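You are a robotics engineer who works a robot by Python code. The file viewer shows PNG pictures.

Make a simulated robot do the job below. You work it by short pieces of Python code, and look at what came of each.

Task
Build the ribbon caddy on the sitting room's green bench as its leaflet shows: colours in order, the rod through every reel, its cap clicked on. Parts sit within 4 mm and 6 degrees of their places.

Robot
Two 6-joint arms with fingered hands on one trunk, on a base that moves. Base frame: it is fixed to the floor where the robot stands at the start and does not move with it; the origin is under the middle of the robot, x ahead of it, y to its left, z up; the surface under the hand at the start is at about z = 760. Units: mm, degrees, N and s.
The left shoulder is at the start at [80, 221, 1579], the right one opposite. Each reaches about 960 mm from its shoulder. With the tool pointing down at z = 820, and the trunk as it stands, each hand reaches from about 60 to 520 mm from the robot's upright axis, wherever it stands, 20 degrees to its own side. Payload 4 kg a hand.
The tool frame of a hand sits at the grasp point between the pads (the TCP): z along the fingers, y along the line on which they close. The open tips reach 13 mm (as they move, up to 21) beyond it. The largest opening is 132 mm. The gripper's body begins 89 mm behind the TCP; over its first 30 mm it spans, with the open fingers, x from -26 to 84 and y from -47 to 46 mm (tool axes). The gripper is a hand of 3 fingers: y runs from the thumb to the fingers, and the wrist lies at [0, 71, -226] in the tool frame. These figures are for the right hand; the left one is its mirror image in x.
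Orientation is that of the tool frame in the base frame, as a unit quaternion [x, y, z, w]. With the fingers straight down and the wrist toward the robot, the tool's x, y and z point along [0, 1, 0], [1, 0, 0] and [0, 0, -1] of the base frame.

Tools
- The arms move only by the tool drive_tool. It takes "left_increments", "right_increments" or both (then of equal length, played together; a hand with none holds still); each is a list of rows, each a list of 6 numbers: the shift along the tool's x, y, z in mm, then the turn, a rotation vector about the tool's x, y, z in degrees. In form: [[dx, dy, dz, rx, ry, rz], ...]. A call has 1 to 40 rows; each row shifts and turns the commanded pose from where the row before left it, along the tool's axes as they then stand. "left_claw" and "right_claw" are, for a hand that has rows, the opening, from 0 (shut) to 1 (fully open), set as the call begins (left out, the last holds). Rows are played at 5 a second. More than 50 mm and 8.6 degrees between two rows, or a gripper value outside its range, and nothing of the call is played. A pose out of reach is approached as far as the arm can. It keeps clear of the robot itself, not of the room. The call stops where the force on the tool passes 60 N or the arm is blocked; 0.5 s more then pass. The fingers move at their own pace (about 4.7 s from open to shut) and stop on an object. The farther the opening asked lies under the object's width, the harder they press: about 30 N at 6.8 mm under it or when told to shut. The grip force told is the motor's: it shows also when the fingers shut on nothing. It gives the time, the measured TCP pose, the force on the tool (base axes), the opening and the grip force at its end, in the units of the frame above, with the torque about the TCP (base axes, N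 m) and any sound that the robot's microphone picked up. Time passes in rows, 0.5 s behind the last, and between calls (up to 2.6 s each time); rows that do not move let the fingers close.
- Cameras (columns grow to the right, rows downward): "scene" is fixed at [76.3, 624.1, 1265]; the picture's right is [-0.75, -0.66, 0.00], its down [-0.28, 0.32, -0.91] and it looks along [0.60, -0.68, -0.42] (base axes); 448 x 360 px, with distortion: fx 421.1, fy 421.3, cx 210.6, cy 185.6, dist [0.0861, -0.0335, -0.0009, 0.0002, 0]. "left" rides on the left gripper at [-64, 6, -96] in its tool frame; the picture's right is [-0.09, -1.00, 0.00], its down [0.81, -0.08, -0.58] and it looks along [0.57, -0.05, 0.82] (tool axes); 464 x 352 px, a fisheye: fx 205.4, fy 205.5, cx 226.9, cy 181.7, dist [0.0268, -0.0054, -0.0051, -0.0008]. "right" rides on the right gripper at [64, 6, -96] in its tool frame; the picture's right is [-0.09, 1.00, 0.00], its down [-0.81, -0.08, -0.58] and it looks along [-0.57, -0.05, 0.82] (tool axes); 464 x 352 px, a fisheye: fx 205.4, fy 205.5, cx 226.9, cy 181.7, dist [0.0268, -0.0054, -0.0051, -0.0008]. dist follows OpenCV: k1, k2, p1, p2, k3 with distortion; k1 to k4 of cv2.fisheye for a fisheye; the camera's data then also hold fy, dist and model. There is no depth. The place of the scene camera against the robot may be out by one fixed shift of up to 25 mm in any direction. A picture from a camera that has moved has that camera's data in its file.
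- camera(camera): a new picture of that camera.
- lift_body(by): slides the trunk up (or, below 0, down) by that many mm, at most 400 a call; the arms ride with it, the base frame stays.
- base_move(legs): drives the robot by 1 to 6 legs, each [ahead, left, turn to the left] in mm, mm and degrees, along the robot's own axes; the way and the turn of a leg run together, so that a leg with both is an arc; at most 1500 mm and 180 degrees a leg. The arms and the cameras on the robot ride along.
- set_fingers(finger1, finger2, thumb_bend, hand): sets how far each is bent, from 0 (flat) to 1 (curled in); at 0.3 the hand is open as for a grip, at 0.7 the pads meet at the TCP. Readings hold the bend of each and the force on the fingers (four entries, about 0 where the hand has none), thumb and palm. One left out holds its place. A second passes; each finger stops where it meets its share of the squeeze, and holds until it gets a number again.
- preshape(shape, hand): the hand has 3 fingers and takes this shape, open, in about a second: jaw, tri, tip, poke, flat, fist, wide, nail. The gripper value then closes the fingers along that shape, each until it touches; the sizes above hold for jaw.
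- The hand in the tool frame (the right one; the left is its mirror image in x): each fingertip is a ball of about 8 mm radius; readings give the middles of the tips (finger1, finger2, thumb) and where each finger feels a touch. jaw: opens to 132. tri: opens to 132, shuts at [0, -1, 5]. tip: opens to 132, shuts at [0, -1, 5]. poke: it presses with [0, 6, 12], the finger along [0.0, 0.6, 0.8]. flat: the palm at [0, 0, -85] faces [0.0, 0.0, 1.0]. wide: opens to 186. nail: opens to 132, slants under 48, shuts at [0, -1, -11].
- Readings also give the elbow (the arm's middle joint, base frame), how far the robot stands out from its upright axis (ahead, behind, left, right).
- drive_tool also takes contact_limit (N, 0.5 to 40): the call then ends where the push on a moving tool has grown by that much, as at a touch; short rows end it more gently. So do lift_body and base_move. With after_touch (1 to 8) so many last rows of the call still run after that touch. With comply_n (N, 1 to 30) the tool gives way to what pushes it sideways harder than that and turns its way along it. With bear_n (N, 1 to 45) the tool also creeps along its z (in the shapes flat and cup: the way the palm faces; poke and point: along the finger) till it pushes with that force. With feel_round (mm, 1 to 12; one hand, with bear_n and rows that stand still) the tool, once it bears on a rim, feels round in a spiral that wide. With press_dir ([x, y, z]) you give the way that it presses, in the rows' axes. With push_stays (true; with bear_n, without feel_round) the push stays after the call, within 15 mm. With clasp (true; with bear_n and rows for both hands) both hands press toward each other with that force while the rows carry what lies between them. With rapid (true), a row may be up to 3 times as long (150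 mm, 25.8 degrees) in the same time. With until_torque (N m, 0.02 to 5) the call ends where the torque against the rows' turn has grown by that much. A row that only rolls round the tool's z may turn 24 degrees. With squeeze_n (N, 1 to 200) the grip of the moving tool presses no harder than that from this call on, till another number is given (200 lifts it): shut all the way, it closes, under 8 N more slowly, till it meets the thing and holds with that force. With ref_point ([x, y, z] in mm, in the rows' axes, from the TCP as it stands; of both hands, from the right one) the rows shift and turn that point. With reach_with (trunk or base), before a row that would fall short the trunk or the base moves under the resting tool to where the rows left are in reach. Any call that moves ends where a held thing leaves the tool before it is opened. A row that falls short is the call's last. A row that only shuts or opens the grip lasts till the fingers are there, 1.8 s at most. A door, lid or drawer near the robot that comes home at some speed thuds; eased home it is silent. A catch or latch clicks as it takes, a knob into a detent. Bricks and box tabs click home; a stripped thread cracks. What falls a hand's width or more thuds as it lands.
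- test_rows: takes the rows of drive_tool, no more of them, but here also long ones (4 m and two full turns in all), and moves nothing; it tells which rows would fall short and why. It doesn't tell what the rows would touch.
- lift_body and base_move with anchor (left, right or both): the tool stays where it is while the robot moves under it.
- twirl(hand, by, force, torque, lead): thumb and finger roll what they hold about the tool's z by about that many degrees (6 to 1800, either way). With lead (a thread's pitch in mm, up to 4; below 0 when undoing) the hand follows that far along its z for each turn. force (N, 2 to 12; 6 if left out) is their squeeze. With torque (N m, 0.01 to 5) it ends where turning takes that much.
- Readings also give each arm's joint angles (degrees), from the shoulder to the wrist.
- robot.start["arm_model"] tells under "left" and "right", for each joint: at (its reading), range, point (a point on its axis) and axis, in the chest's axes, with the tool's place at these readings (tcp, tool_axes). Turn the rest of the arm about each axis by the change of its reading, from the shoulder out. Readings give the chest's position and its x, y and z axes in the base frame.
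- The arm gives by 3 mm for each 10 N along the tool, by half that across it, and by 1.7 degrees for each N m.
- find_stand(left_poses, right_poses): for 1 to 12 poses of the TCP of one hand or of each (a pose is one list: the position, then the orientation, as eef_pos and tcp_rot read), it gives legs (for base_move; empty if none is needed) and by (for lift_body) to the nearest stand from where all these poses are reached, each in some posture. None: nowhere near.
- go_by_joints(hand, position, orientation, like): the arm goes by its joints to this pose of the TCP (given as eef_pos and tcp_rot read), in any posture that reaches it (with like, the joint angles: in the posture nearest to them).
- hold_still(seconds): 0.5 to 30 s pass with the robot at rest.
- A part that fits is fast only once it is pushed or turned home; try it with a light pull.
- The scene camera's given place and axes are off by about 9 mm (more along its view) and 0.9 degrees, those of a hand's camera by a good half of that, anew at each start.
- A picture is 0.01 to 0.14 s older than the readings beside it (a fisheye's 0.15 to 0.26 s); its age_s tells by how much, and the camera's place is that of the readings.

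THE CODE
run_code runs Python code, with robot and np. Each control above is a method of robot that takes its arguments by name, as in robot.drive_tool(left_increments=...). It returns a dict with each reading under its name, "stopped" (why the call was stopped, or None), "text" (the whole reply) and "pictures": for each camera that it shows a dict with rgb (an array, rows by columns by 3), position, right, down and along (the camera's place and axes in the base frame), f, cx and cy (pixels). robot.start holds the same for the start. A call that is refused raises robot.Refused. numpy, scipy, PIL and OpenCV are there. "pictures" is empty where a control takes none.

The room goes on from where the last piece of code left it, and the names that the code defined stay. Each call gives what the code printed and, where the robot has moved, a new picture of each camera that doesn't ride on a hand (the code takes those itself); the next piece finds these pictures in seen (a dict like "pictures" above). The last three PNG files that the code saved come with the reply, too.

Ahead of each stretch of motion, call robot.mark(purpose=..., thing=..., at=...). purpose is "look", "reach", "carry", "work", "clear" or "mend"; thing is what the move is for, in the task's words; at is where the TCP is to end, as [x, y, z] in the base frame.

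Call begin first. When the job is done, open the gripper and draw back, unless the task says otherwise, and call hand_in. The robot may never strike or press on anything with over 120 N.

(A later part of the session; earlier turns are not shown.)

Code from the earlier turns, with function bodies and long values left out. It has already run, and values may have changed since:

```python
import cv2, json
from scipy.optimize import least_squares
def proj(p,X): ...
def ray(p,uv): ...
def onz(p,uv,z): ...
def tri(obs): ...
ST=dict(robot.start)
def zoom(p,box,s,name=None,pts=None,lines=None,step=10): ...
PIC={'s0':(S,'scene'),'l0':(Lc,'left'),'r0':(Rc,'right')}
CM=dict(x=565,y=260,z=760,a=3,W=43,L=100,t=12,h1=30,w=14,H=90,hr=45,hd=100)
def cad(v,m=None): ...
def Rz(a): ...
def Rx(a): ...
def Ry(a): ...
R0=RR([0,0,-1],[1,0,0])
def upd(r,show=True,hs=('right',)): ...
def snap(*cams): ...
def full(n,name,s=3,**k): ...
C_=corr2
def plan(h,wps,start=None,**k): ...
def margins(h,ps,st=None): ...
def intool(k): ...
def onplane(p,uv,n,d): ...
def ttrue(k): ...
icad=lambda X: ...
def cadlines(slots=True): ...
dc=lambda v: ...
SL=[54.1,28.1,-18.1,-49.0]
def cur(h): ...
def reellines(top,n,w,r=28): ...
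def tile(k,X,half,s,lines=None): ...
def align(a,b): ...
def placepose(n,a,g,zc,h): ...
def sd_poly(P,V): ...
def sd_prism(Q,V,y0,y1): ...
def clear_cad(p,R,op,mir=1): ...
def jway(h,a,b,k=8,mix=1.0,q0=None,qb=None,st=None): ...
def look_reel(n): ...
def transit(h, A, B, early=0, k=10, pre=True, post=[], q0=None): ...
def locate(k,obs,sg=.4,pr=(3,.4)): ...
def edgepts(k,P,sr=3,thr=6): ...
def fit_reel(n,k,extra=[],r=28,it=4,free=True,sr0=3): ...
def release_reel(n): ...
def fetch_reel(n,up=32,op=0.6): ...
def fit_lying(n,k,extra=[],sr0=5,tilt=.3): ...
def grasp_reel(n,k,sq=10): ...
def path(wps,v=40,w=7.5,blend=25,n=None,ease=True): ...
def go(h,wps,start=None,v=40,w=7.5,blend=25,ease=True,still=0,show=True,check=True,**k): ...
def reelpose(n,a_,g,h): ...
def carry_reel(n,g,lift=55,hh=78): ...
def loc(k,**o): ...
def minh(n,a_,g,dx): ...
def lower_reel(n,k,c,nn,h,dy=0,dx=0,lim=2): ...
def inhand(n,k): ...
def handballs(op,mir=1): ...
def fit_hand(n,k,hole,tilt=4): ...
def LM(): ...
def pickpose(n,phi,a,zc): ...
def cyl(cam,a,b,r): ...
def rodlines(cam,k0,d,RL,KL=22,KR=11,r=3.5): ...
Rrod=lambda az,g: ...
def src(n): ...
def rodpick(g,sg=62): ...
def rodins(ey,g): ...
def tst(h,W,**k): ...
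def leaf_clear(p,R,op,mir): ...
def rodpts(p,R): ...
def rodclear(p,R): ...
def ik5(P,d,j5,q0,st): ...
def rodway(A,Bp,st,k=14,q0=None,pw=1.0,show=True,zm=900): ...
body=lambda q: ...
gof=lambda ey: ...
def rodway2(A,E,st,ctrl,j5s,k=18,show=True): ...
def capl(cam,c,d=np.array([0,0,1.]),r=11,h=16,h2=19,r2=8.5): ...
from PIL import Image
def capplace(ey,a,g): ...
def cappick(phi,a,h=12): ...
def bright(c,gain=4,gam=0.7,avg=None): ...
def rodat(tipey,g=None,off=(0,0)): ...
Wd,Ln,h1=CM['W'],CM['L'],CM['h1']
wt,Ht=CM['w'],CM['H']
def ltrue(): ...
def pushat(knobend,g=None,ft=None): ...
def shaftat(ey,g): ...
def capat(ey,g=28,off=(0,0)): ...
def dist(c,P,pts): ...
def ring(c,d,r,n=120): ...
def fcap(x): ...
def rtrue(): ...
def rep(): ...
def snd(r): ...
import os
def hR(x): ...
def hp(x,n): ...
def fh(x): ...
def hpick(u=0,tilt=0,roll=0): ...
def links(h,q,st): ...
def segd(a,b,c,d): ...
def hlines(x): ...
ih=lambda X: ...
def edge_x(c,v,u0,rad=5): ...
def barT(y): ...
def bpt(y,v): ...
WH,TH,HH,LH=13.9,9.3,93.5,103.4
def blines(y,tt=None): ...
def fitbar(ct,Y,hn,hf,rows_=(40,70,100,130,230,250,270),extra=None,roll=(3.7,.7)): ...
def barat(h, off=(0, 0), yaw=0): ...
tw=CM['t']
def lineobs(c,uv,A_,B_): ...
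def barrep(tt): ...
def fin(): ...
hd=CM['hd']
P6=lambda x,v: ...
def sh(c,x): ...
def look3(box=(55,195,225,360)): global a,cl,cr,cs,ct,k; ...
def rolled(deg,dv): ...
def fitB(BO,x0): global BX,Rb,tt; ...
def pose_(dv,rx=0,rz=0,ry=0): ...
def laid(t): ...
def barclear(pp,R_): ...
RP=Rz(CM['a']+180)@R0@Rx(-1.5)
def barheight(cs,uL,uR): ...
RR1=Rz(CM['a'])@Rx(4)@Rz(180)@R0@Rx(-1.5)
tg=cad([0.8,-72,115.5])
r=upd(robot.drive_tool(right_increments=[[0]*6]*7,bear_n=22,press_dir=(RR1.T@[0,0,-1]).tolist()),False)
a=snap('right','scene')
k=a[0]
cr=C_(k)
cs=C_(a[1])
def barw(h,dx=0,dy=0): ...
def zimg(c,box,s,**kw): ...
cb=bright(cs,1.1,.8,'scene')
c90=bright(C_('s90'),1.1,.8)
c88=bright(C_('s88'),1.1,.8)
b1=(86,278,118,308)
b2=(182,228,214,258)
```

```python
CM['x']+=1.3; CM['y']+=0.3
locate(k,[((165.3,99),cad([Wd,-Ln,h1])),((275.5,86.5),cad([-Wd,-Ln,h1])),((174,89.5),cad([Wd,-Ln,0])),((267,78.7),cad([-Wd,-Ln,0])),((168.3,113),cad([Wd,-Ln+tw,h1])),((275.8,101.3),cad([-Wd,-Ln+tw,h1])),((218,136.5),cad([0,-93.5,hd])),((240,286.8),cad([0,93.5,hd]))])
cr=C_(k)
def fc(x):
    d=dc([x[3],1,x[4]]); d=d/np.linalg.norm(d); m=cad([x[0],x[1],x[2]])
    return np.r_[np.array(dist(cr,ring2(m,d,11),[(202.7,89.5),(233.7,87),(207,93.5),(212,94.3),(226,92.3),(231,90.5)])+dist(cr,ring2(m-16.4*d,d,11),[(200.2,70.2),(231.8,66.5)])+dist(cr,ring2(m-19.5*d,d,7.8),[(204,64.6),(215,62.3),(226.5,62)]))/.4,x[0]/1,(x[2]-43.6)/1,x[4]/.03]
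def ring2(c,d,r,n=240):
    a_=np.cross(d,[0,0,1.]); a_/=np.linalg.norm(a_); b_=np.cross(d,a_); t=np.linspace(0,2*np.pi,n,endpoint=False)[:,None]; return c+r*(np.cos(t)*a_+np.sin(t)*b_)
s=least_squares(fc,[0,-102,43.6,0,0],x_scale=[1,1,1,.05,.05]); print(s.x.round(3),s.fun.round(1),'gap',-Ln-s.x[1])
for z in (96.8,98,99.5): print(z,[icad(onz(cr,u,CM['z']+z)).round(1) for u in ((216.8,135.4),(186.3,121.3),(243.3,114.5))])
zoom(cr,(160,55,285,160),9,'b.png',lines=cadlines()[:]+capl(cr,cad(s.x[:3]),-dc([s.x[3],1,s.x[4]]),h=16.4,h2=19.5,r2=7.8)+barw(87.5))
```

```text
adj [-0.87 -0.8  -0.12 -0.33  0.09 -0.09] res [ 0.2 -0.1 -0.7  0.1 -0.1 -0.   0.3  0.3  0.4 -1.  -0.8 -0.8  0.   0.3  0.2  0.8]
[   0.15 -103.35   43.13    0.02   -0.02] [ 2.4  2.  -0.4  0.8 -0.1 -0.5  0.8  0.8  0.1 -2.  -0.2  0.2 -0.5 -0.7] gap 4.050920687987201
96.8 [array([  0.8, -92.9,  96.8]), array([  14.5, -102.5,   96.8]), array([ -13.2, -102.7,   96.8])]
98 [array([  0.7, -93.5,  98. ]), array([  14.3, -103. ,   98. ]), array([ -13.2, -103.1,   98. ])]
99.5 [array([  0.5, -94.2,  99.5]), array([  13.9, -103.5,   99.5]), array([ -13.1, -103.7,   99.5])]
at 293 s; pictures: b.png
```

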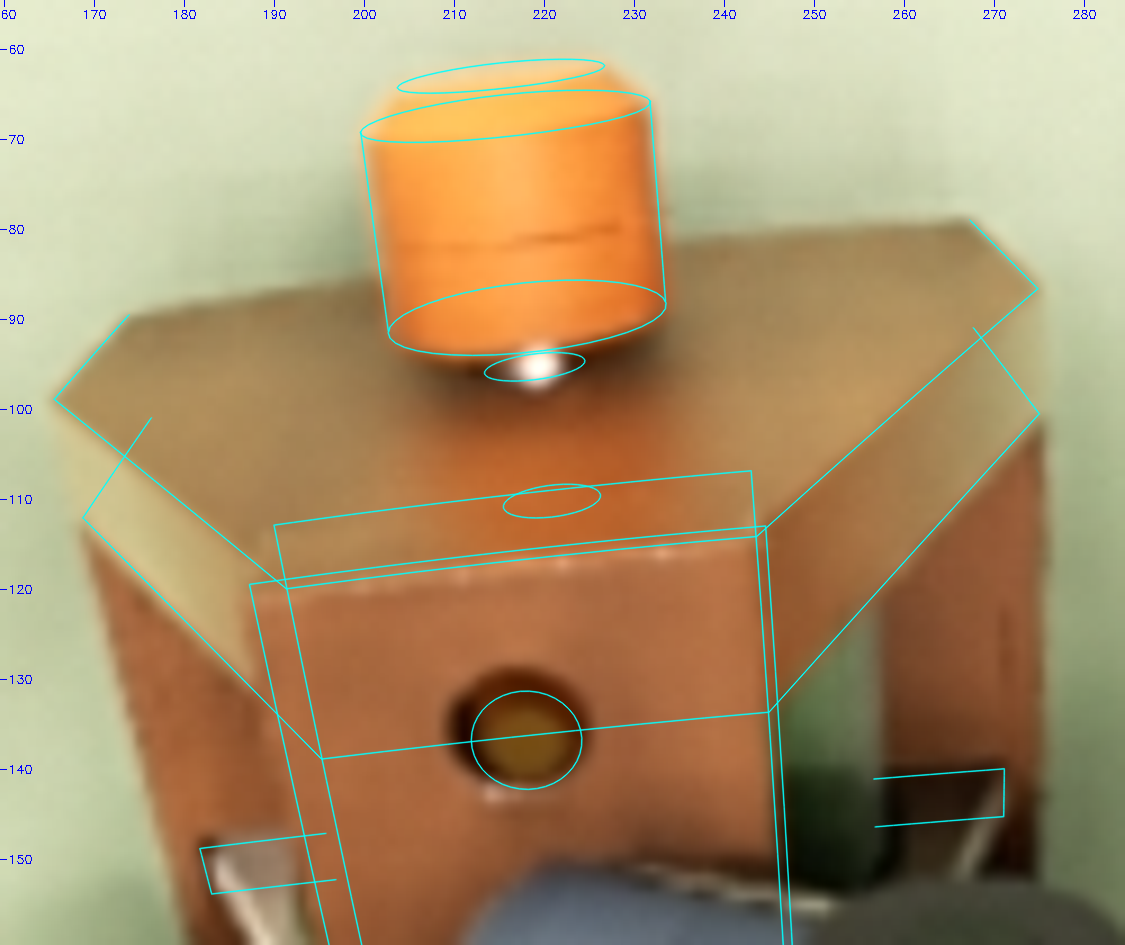

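```python
cA=bright(cr,1.0,.9,'right'); sA=bright(cs,1.1,.8,'scene')
r=upd(robot.drive_tool(right_increments=[[0]*6]*6,bear_n=38,press_dir=(RR1.T@[0,0,-1]).tolist()),False); fin(); print(snd(r),ST['right_mean force'],ST['right_touch'])
a=snap('right','scene'); k=a[0]; cr=C_(k); print(a); cs=C_(a[1]); cB=bright(cr,1.0,.9,'right'); sB=bright(cs,1.1,.8,'scene')
bx=(183,105,253,160)
Image.fromarray(np.hstack([zimg(cA,bx,9),zimg(cB,bx,9)])).save('a.png')
Image.fromarray(np.vstack([np.hstack([zimg(sA,b1,14),zimg(sB,b1,14)]),np.hstack([zimg(sA,b2,14),zimg(sB,b2,14)])])).save('b.png')
```

```text
[0.74, 0.74, 0.79] [[11.9, 0.2, 1.0], [-11.7, -0.8, 1.6], [-0.1, 1.3, -2.0]] [0.0, 0.0, 0.1, 0.0, 0.0, 0.0] F [-3.0, -0.5, 7.6] TCP [ -1.01 -69.93 107.13]
['stopped in row 3 (right hand): the held thing left the tool; the commanded pose is now the measured one'] [-7.35, -0.09, 22.59] [[15.8, -1.0, 10.0], [-6.3, 0.4, 11.3], None]
pics ['r92', 's92']
['r92', 's92']
at 294 s; pictures: scene, a.png, b.png
```

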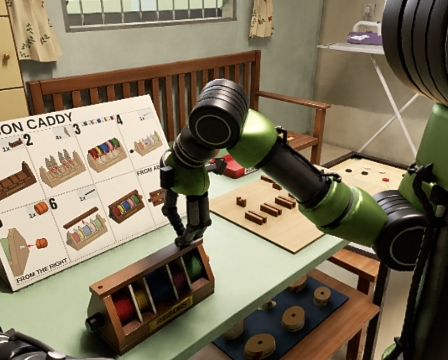

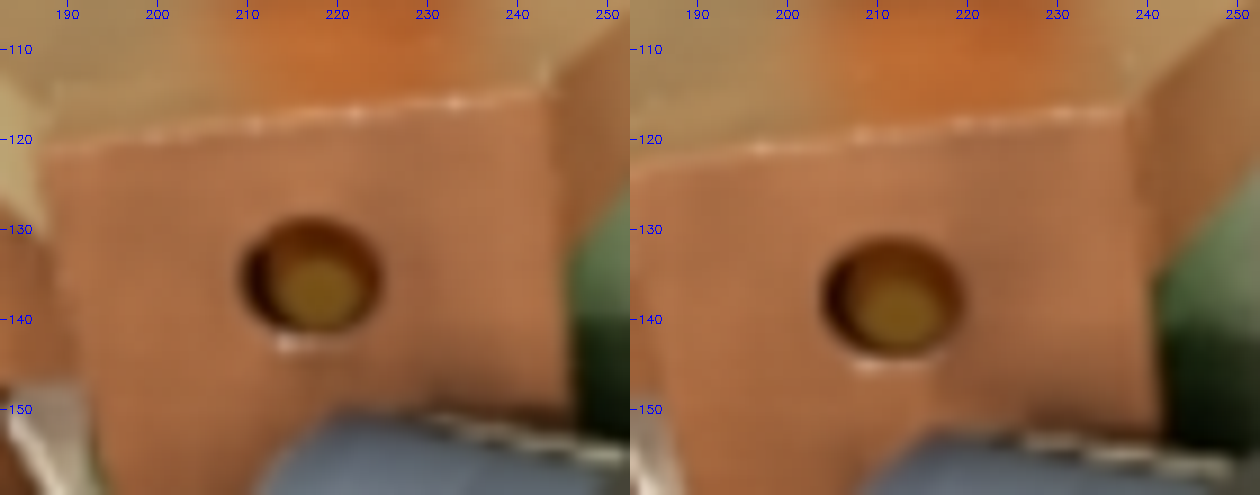

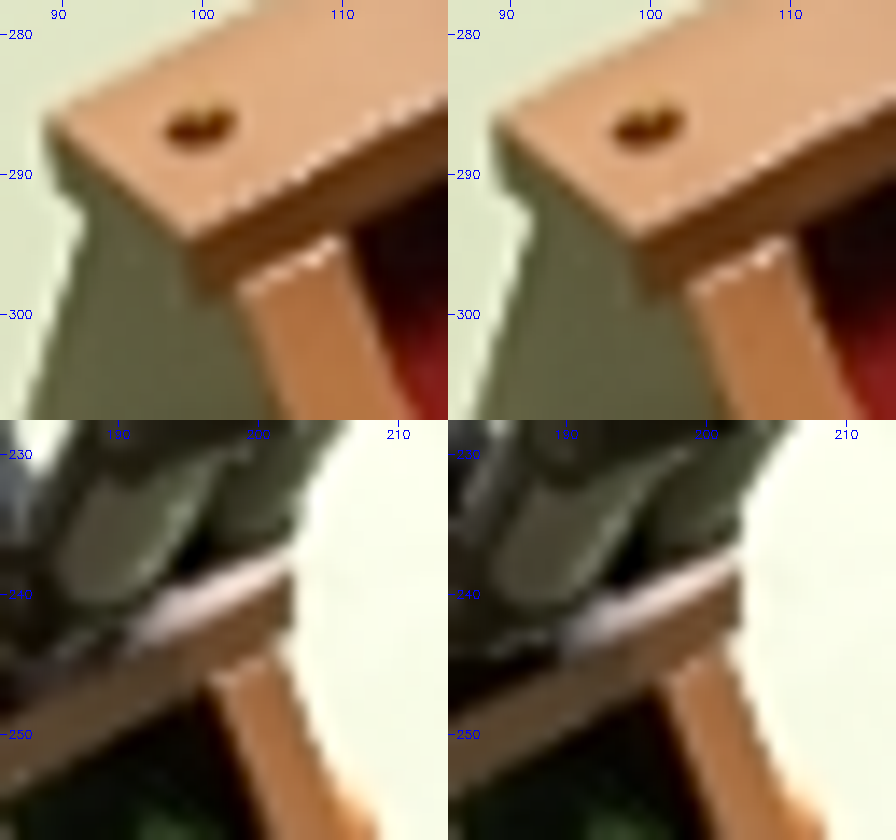

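```python
RL1=Rz(CM['a'])@Rx(-4)@Rz(180)@R0@Rx(-1.5)
tt=ttrue('r91'); t_=rtrue(); print(icad(t_[0]),icad(tt[0]))
q=icad(t_[0])
robot.mark(purpose='work',thing='handle',at=cad([0,72,109]).tolist())
go('right',[(cad([q[0],q[1]+2,119]),t_[1]),(cad([-.5,60,120]),RL1),(cad([-.5,71.5,116]),RL1)],start=t_,v=16,w=2,blend=6,show=False); fin(); print(ST['stopped'])
r=upd(robot.drive_tool(right_increments=[[0]*6]*8,bear_n=26,press_dir=(RL1.T@[0,0,-1]).tolist()),False); fin(); print(snd(r),ST['right_mean force'],ST['right_touch'])
a=snap('right','scene'); k=a[0]; cr=C_(k); print(a); cs=C_(a[1]); sC=bright(cs,1.1,.8,'scene')
zoom(bright(cr,1.0,.85),(110,0,340,280),4,'a.png')
Image.fromarray(np.vstack([np.hstack([zimg(sB,b1,14),zimg(sC,b1,14)]),np.hstack([zimg(sB,b2,14),zimg(sC,b2,14)])])).save('b.png')
```

```text
[ -1.01 -69.93 107.13] [ -0.94 -69.53 108.79]
move err [ 1.01  0.42 -0.31] cum [ 0.6  -0.32 -1.57] 
[0.72, 0.72, 0.69] [[12.6, 3.6, 5.2], [-12.4, 3.0, 5.1], [-0.2, -8.0, 2.0]] [0.0, 0.0, 0.0, 0.0, 0.0, 0.1] F [-0.3, 0.2, 0.1] TCP [  0.48  71.86 115.72]
None
[0.75, 0.75, 0.82] [[12.1, -1.3, 0.7], [-11.6, -1.1, 0.6], [0.0, -0.9, -2.8]] [20.4, 24.1, 0.0, 0.1, 0.1, 0.0] F [-7.7, -3.6, 23.5] TCP [ -2.16  71.9  105.68]
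[] [-2.72, -1.92, 16.19] [[6.9, -2.2, 4.5], [-12.9, -3.1, 3.7], None]
pics ['r93', 's93']
['r93', 's93']
at 299 s; pictures: scene, a.png, b.png
```

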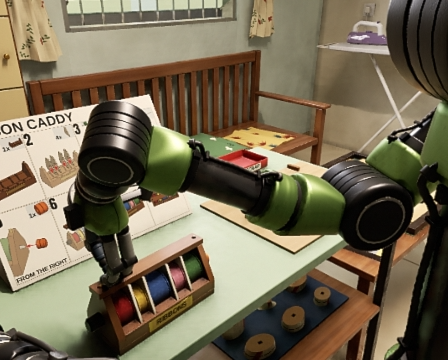

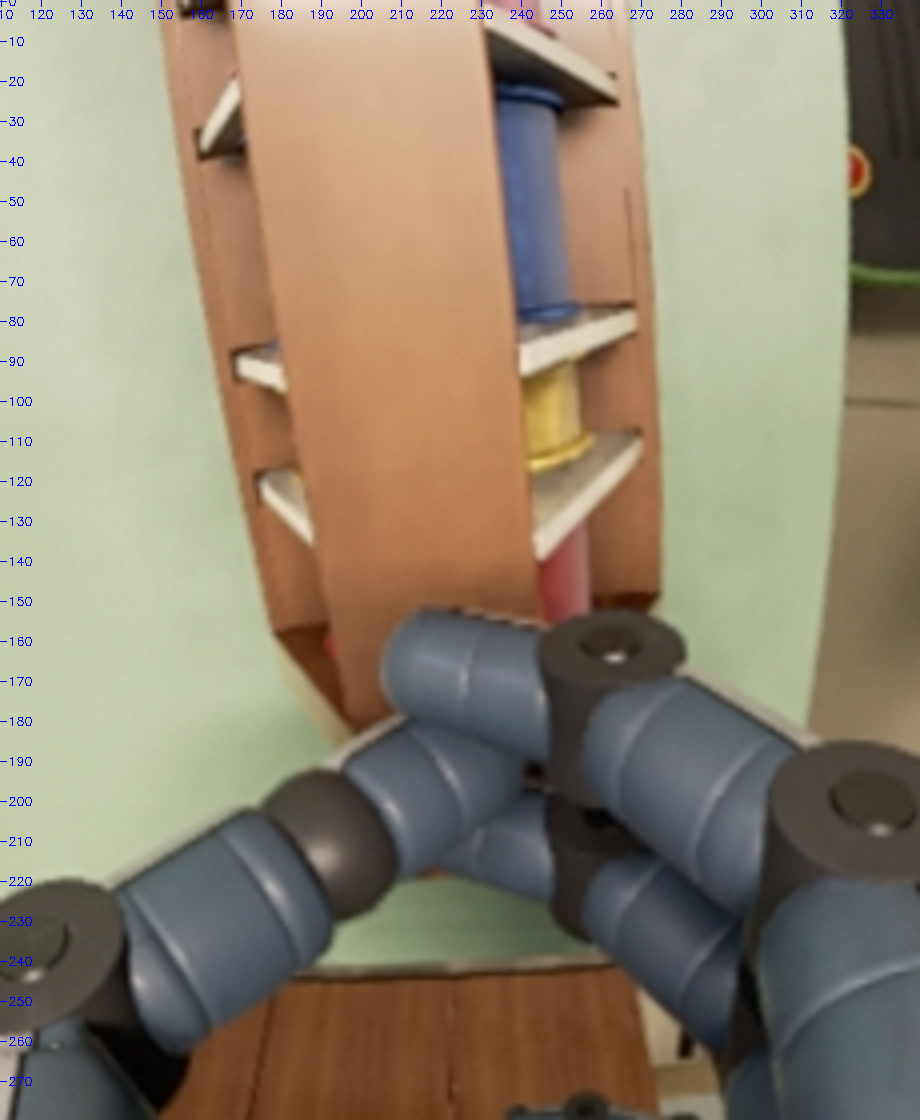

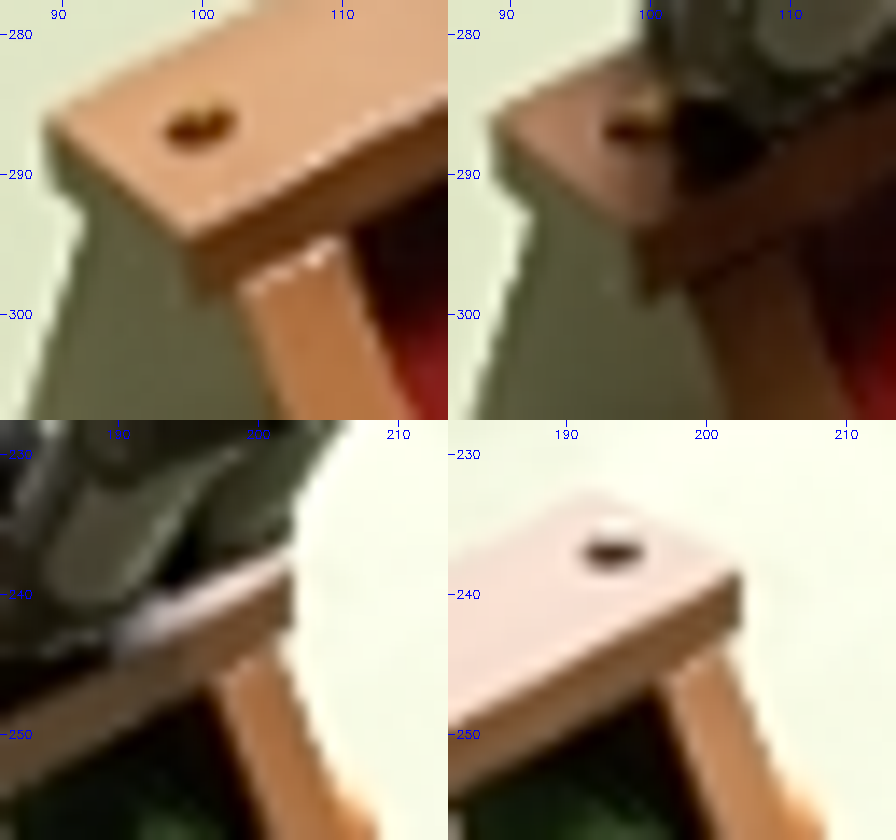

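```python
ims=[]
for k_,bx in (('l58',(260,278,300,318)),('l61',(276,252,316,292)),('s54',(143,175,183,215))):
    ims.append(zimg(C_(k_),bx,11))
Image.fromarray(np.hstack(ims)).save('a.png')
X_=onplane(C_('s54'),(164,194),np.array([790,30,810.]),np.array([-0.9,0,0.43])) if 0 else None
# which pictures saw the top view closest?
P_=tri([(C_('s54'),(164,194)),(C_('l58'),(276,298))])[0]; print(P_)
best_=[]
for k_ in PIC:
    if k_[0]=='s': continue
    c=C_(k_); v=P_-c['position']
    if v@c['along']<=0: continue
    u=np.ravel(proj(c,P_))
    if 15<u[0]<450 and 10<u[1]<335: best_.append((round(np.linalg.norm(v)),k_,u.round()))
best_.sort(key=lambda x:x[0]); print(best_[:10]); ims=[]
for d_,k_,u in best_[:6]:
    x0=int(np.clip(u[0]-50,0,363)); y0=int(np.clip(u[1]-50,0,251)); ims.append(zimg(C_(k_),(x0,y0,x0+100,y0+100),4))
Image.fromarray(np.vstack([np.hstack(ims[:3]),np.hstack(ims[3:6])])).save('b.png')
```

```text
[761.08  42.2  825.61]
[(188, 'r34', array([423., 169.])), (188, 'r35', array([439., 215.])), (220, 'r61', array([438., 312.])), (224, 'r62', array([447., 319.])), (224, 'r64', array([447., 320.])), (225, 'r63', array([448., 323.])), (293, 'r27', array([375., 326.])), (324, 'r41', array([302., 214.])), (326, 'r38', array([304., 209.])), (326, 'r39', array([305., 230.]))]
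at 299 s; pictures: a.png, b.png
```

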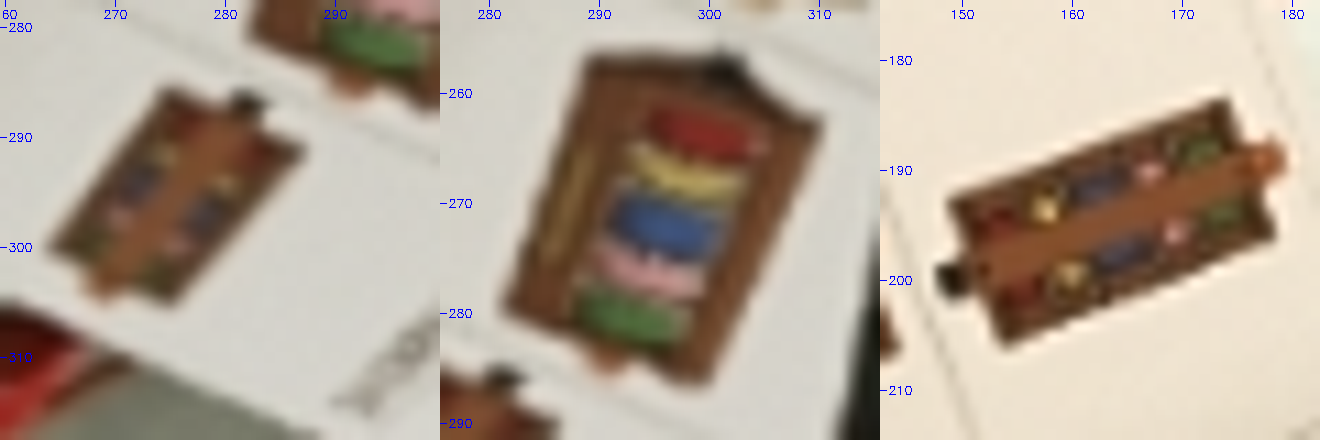

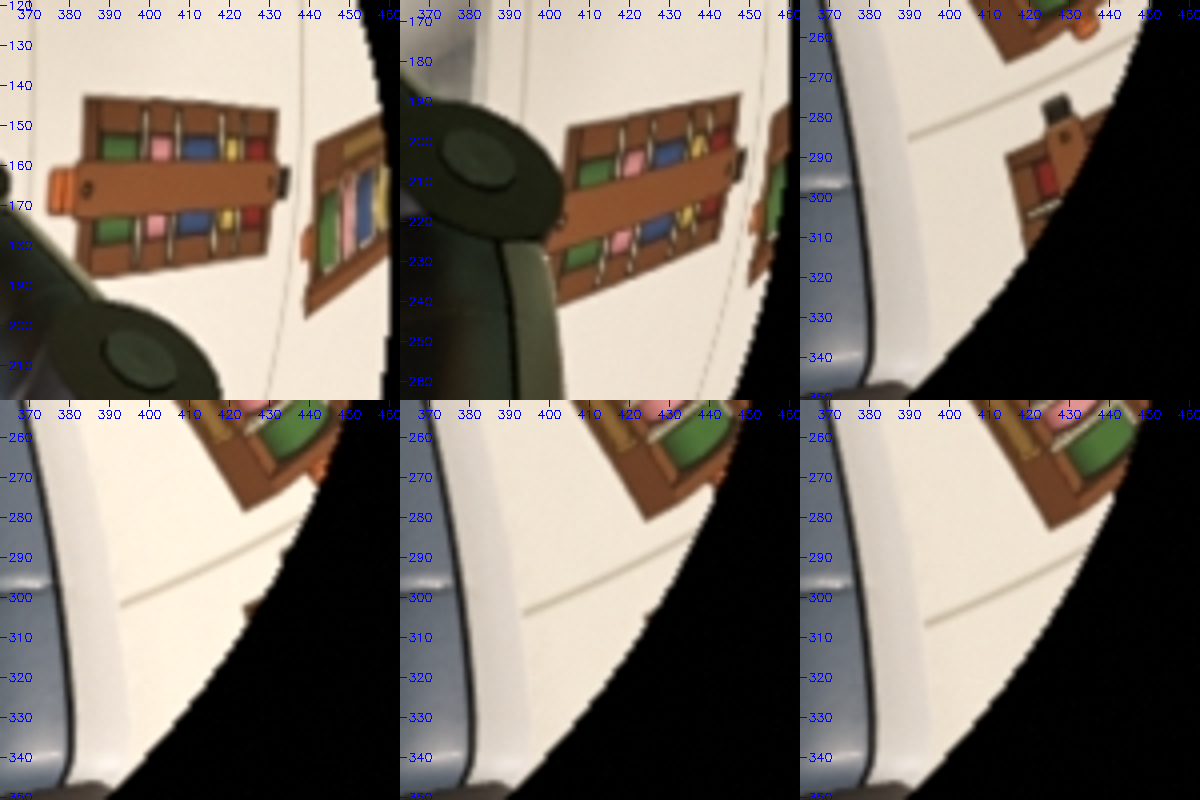

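```python
c=C_('r34'); zoom(c,(368,136,442,194),16,'a.png',step=5)
def rect(c,cor,sc=4):
    ctr=np.mean(cor,0); z=ray(c,ctr); z=np.ravel(z)[-3:] if np.size(z)>3 else np.ravel(z); z=z/np.linalg.norm(z); x=np.cross(z,[0,0,1.]); x/=np.linalg.norm(x); y=np.cross(z,x)
    def nrm(u):
        d=np.ravel(ray(c,u))[-3:]; return [d@x/(d@z),d@y/(d@z)]
    Hm=cv2.getPerspectiveTransform(np.float32([[-Ln,Wd],[-Ln,-Wd],[Ln,-Wd],[Ln,Wd]]),np.float32([nrm(u) for u in cor]))
    g=np.stack(np.meshgrid(np.arange(-140,140,2.),np.arange(-52,52,2.)),-1); n=cv2.perspectiveTransform(g.reshape(1,-1,2),Hm)[0]
    U=np.array([np.ravel(proj(c,c['position']+200*(z+a_*x+b_*y))) for a_,b_ in n],np.float32).reshape(g.shape)
    gx,gy=np.meshgrid(np.arange(0,278*sc)/(2*sc),np.arange(0,102*sc)/(2*sc)); U=cv2.remap(U,gx.astype(np.float32),gy.astype(np.float32),cv2.INTER_LINEAR)
    im=cv2.remap(c['rgb'],U[...,0],U[...,1],cv2.INTER_CUBIC).copy()
    for t in (-122.9,-119,-103.4,-99.3,-93.5,93.5,99.3,103.4,120.5,124.5): cv2.line(im,(int((t+140)*sc),0),(int((t+140)*sc),38*sc),(0,160,255),1)
    return im
Image.fromarray(np.vstack([rect(c,[(381.3,188.6),(383.6,142.2),(432.2,146),(429,182.2)]),rect(C_('s54'),[(173.9,183.1),(178.7,196),(153.6,206.5),(148.3,193)])])).save('b.png')
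```

```text
at 299 s; pictures: a.png, b.png
```

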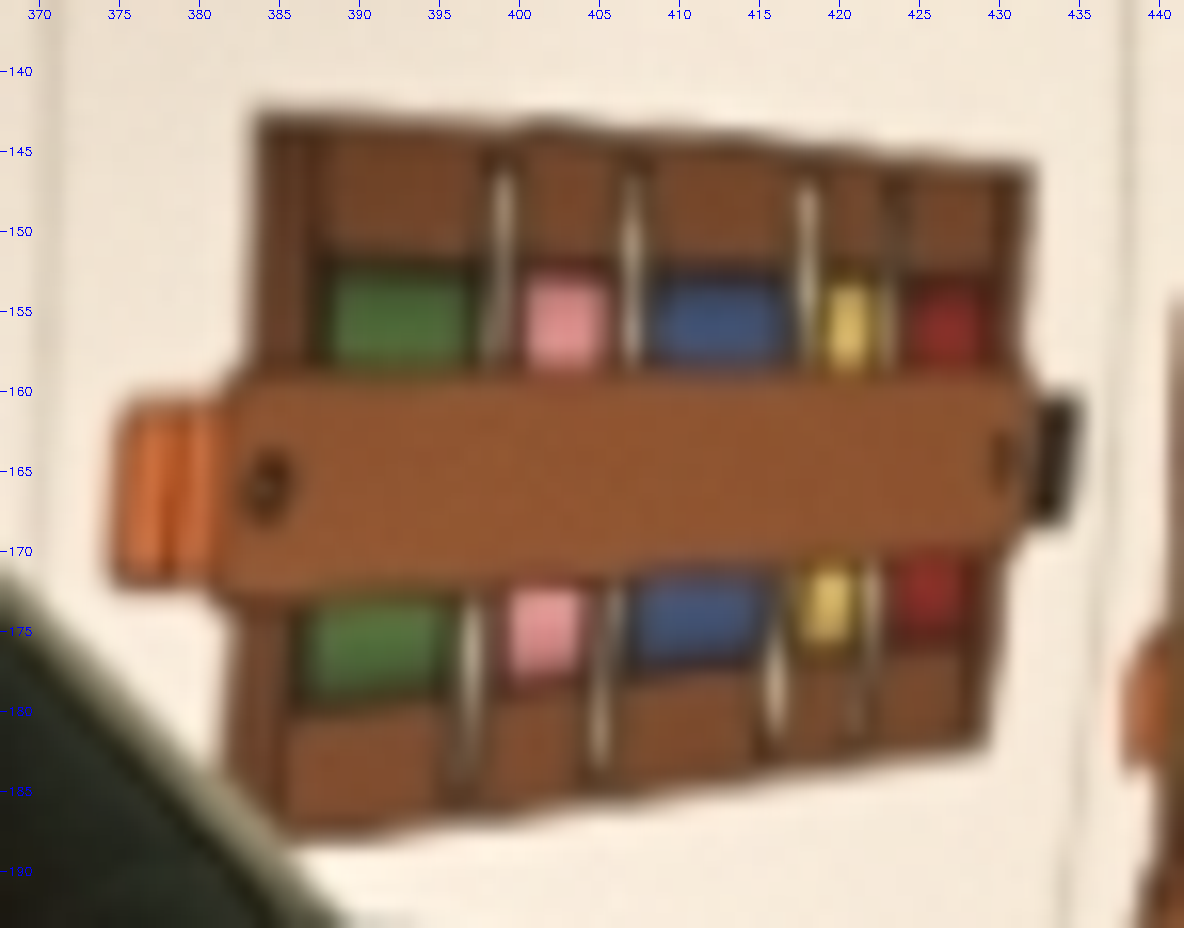

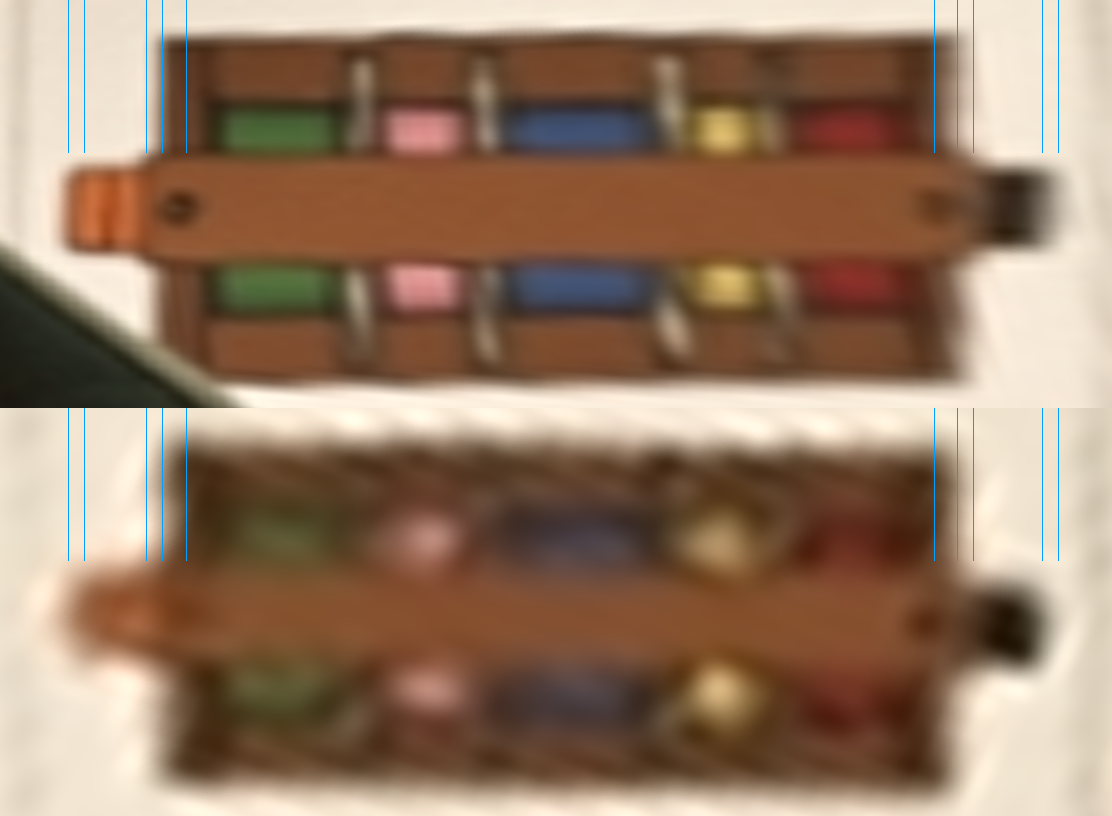

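```python
p,R=cur('right'); Fin=(np.array([545.,120,945]),Rrod(-2,18))
robot.mark(purpose='clear',thing='handle',at=Fin[0].tolist())
go('right',[(p+[0,-2,34],R)],v=13,show=False); fin()
W=[(p+[0,-50,66],Ry(-7)@R),Fin]; rows,ps=plan('right',W,v=28,w=5); print([clear_cad(*w_,min(90,10+6*i))[0] for i,w_ in enumerate(ps)],margins('right',ps))
go('right',W,v=28,w=5,right_claw=0.6,show=False); fin(); print(ST['stopped'])
a=snap('right','scene','left'); k=a[0]; cr=C_(k); print(a); cs=C_(a[1])
zoom(bright(cs,1.1,.85,'scene'),(72,220,227,360),7,'c.png'); full(k,'a.png',2)
```

```text
move err [  3.26   0.72 -11.23] cum [  3.86   0.39 -12.8 ] 
[0.74, 0.74, 0.82] [[12.2, -1.0, 2.7], [-11.9, -0.2, 1.7], [0.0, -0.9, -2.8]] [0.0, 0.0, 0.1, 0.0, 0.1, 0.1] F [-0.1, -0.2, 0.2] TCP [  1.15  70.77 128.46]
[27.3, 47.2, 63.3, 70.7, 70.7, 66.9, 63.6, 64.1, 67.8, 71.8] ([18, 17, 16, 16, 16, 17, 18, 19, 19, 18], array([ -44.,   16.,    0.,  126.,  -38.,  -94., -154.]))
move err [-2.66  1.16 -0.04] cum [  1.2    1.56 -12.83] 
[0.46, 0.46, 0.46] [[11.8, 48.2, 5.3], [-12.3, 48.0, 5.0], [-0.3, -49.3, 3.7]] [0.0, 0.0, 0.0, 0.0, 0.0, 0.0] F [-0.6, 0.0, 0.4] TCP [   1.92 -139.44  183.34]
None
pics ['r94', 's94', 'l94']
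['r94', 's94', 'l94']
at 303 s; pictures: scene, c.png, a.png
```

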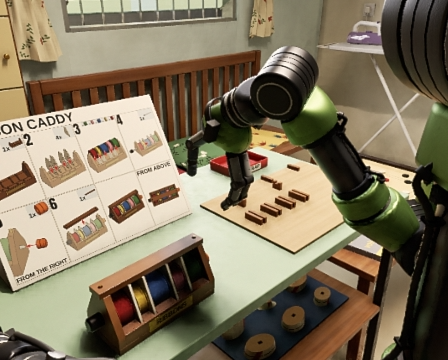

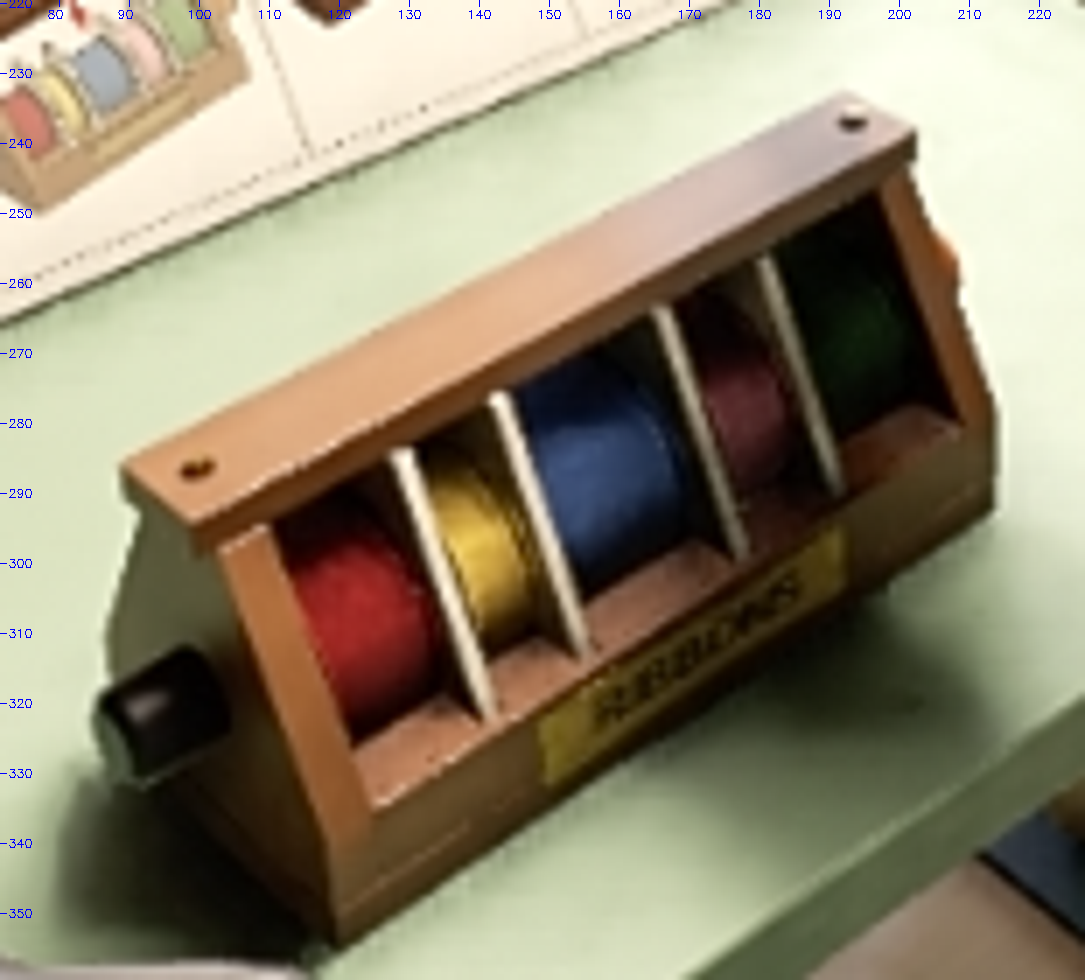

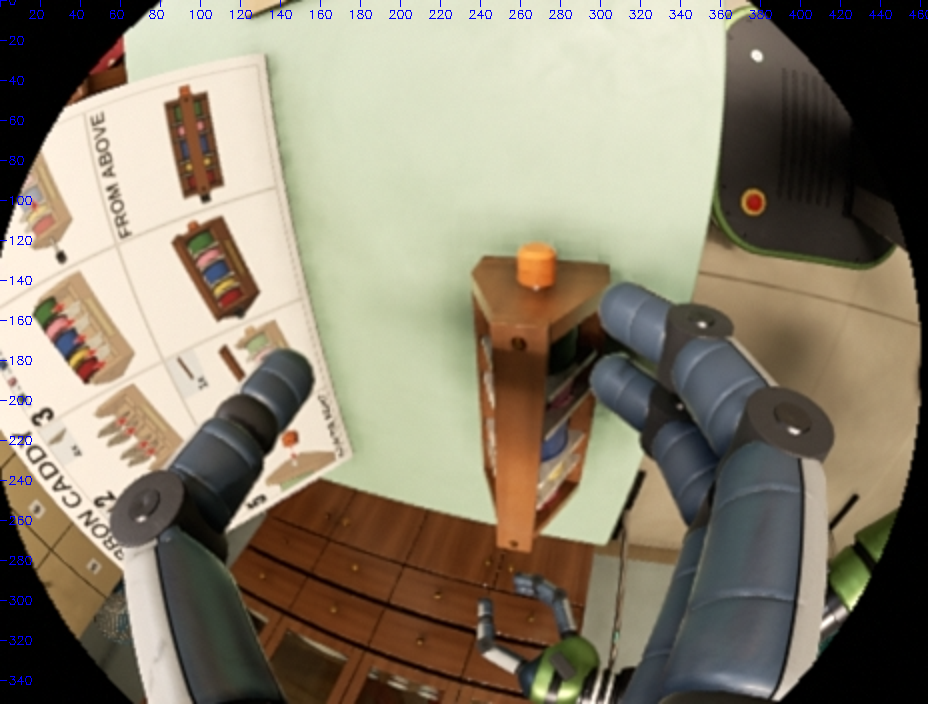

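```python
obs=[((214.1,277.2),[-Wd,-Ln,h1]),((213.6,292),[-Wd,-Ln,0]),((120,354.8),[-Wd,Ln,0]),((196.8,246.6),[-wt,-Ln+tw,Ht]),((102.6,298.3),[-wt,Ln,Ht]),((110,294.5),[-wt,Ln-tw,Ht]),((125,335),[-Wd,Ln-tw,h1]),((209,280.4),[-Wd,-Ln+tw,h1])]
s=least_squares(lambda x:np.concatenate([np.ravel(proj(cs,P6(np.r_[x[0],x[1],CM['z'],x[2],0,0],v)))-uv for uv,v in obs]),[549,261,-2]); print(s.x,s.fun.round(1)); CM['x'],CM['y'],CM['a']=s.x
sD=bright(cs,1.0,1.0,'scene'); g_=sD['rgb'].astype(np.float32).min(2); LL=[]
for i,sl in enumerate(SL):
    e=[]; zs=np.linspace(36,79,14)
    for z in zs:
        ex=-np.interp(z,[29,85.8],[39.3,14.2]); ds=np.arange(-8,8,.1); U=np.array([np.ravel(proj(cs,cad([ex,sl+d,z]))) for d in ds],np.float32)
        v=cv2.remap(g_,U[None,:,0],U[None,:,1],cv2.INTER_CUBIC)[0]; w=np.clip(v-(v.max()*.75),0,None); e.append((w@ds)/w.sum())
    c1=np.polyfit(zs,e,1); print('divider',i+1,'lean deg',round(np.degrees(c1[0]),1),'offset at rod',round(np.polyval(c1,44),1),'at top',round(np.polyval(c1,85),1))
    LL.append(np.linspace(cad([-39.3,sl,29]),cad([-14.2,sl,85.8]),8))
zoom(bright(cs,1.3,.8,'scene'),(78,225,222,345),8,'c.png',lines=LL+cyl(cs,cad([0,Ln,43.6]),cad([0,Ln+19,43.6]),11))
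zoom(bright(cr,1.2,.8,'right'),(222,112,322,285),6,'a.png')
d=np.abs(cv2.GaussianBlur(C_('s94')['rgb'].astype(float),(0,0),1)-cv2.GaussianBlur(C_('s0')['rgb'].astype(float),(0,0),1)).max(2)
Image.fromarray(np.hstack([C_('s0')['rgb'],C_('s94')['rgb']])).resize((1344,540)).save('b.png')
```

```text
[546.98 259.94  -2.84] [-0.4  0.3  0.1 -0.3 -0.1  0.   0.2  0.2  0.5  0.2  0.   0.2 -0.2 -0.5  0.   0.1]
divider 1 lean deg 0.7 offset at rod 0.0 at top 0.5
divider 2 lean deg 0.1 offset at rod -0.4 at top -0.3
divider 3 lean deg 0.5 offset at rod -0.7 at top -0.3
divider 4 lean deg 0.2 offset at rod -0.8 at top -0.7
at 303 s; pictures: c.png, a.png, b.png
```

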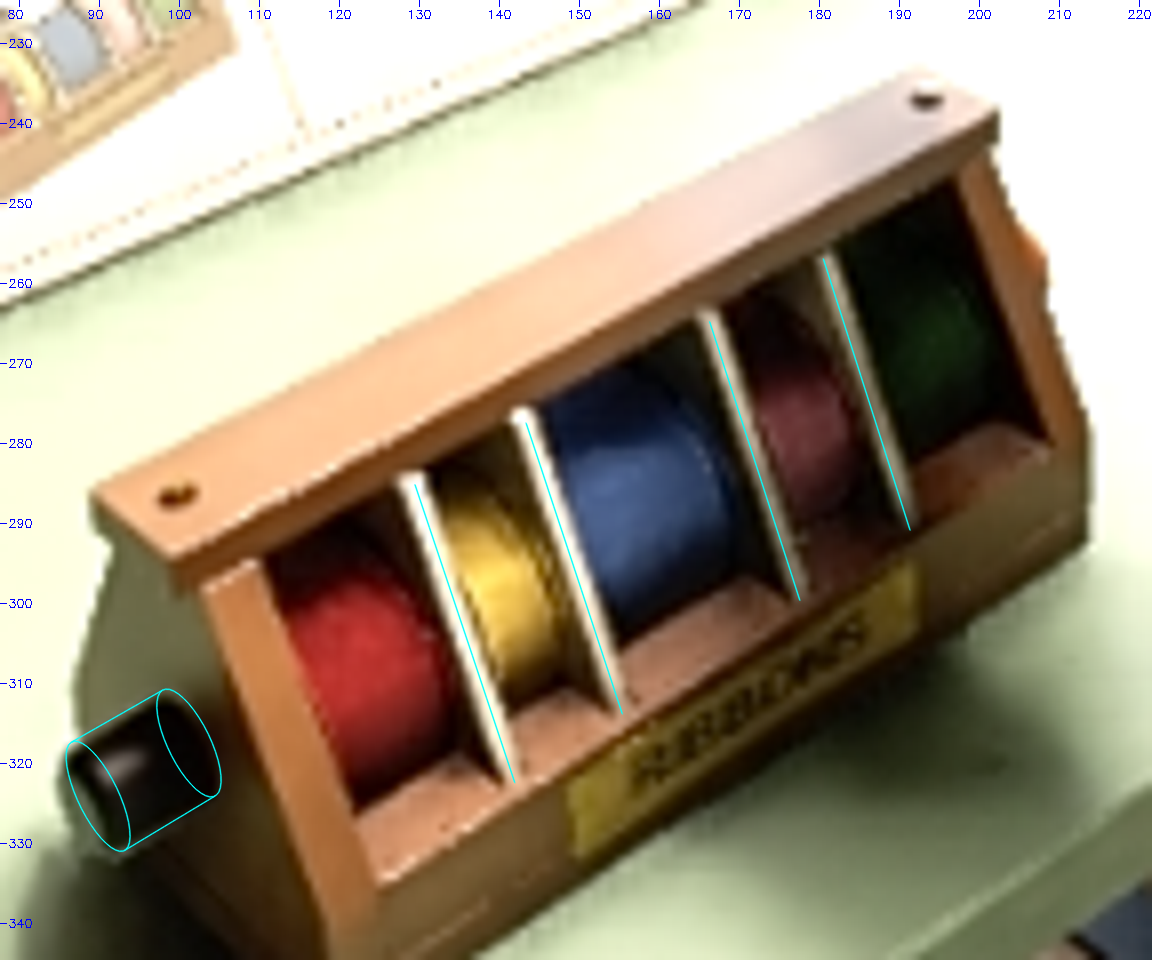

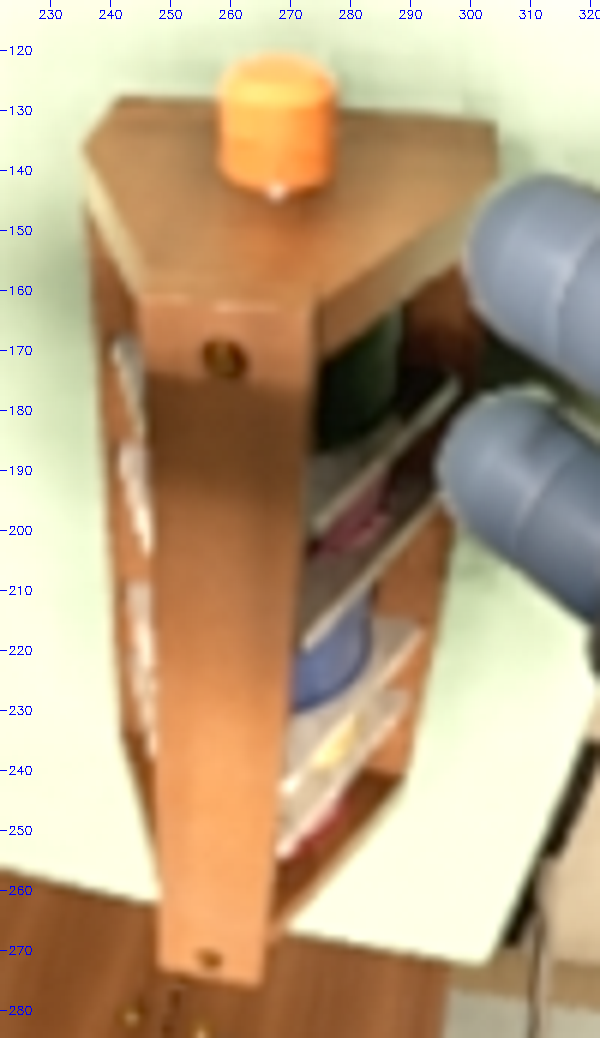

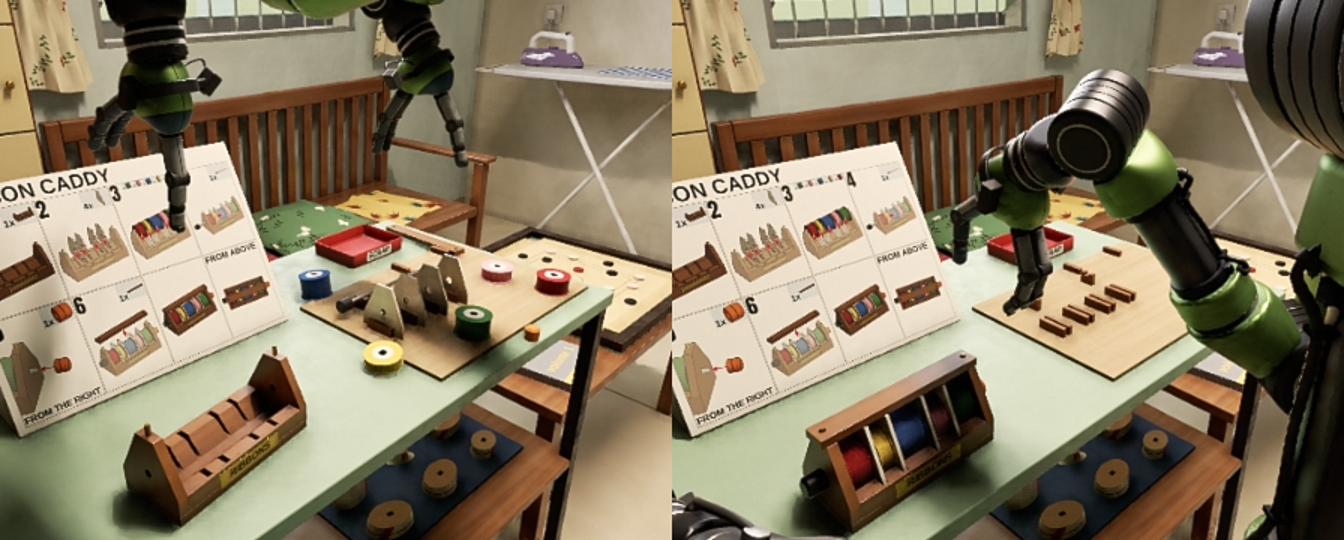

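Request:
hand_in()

```text
Handed in.
```

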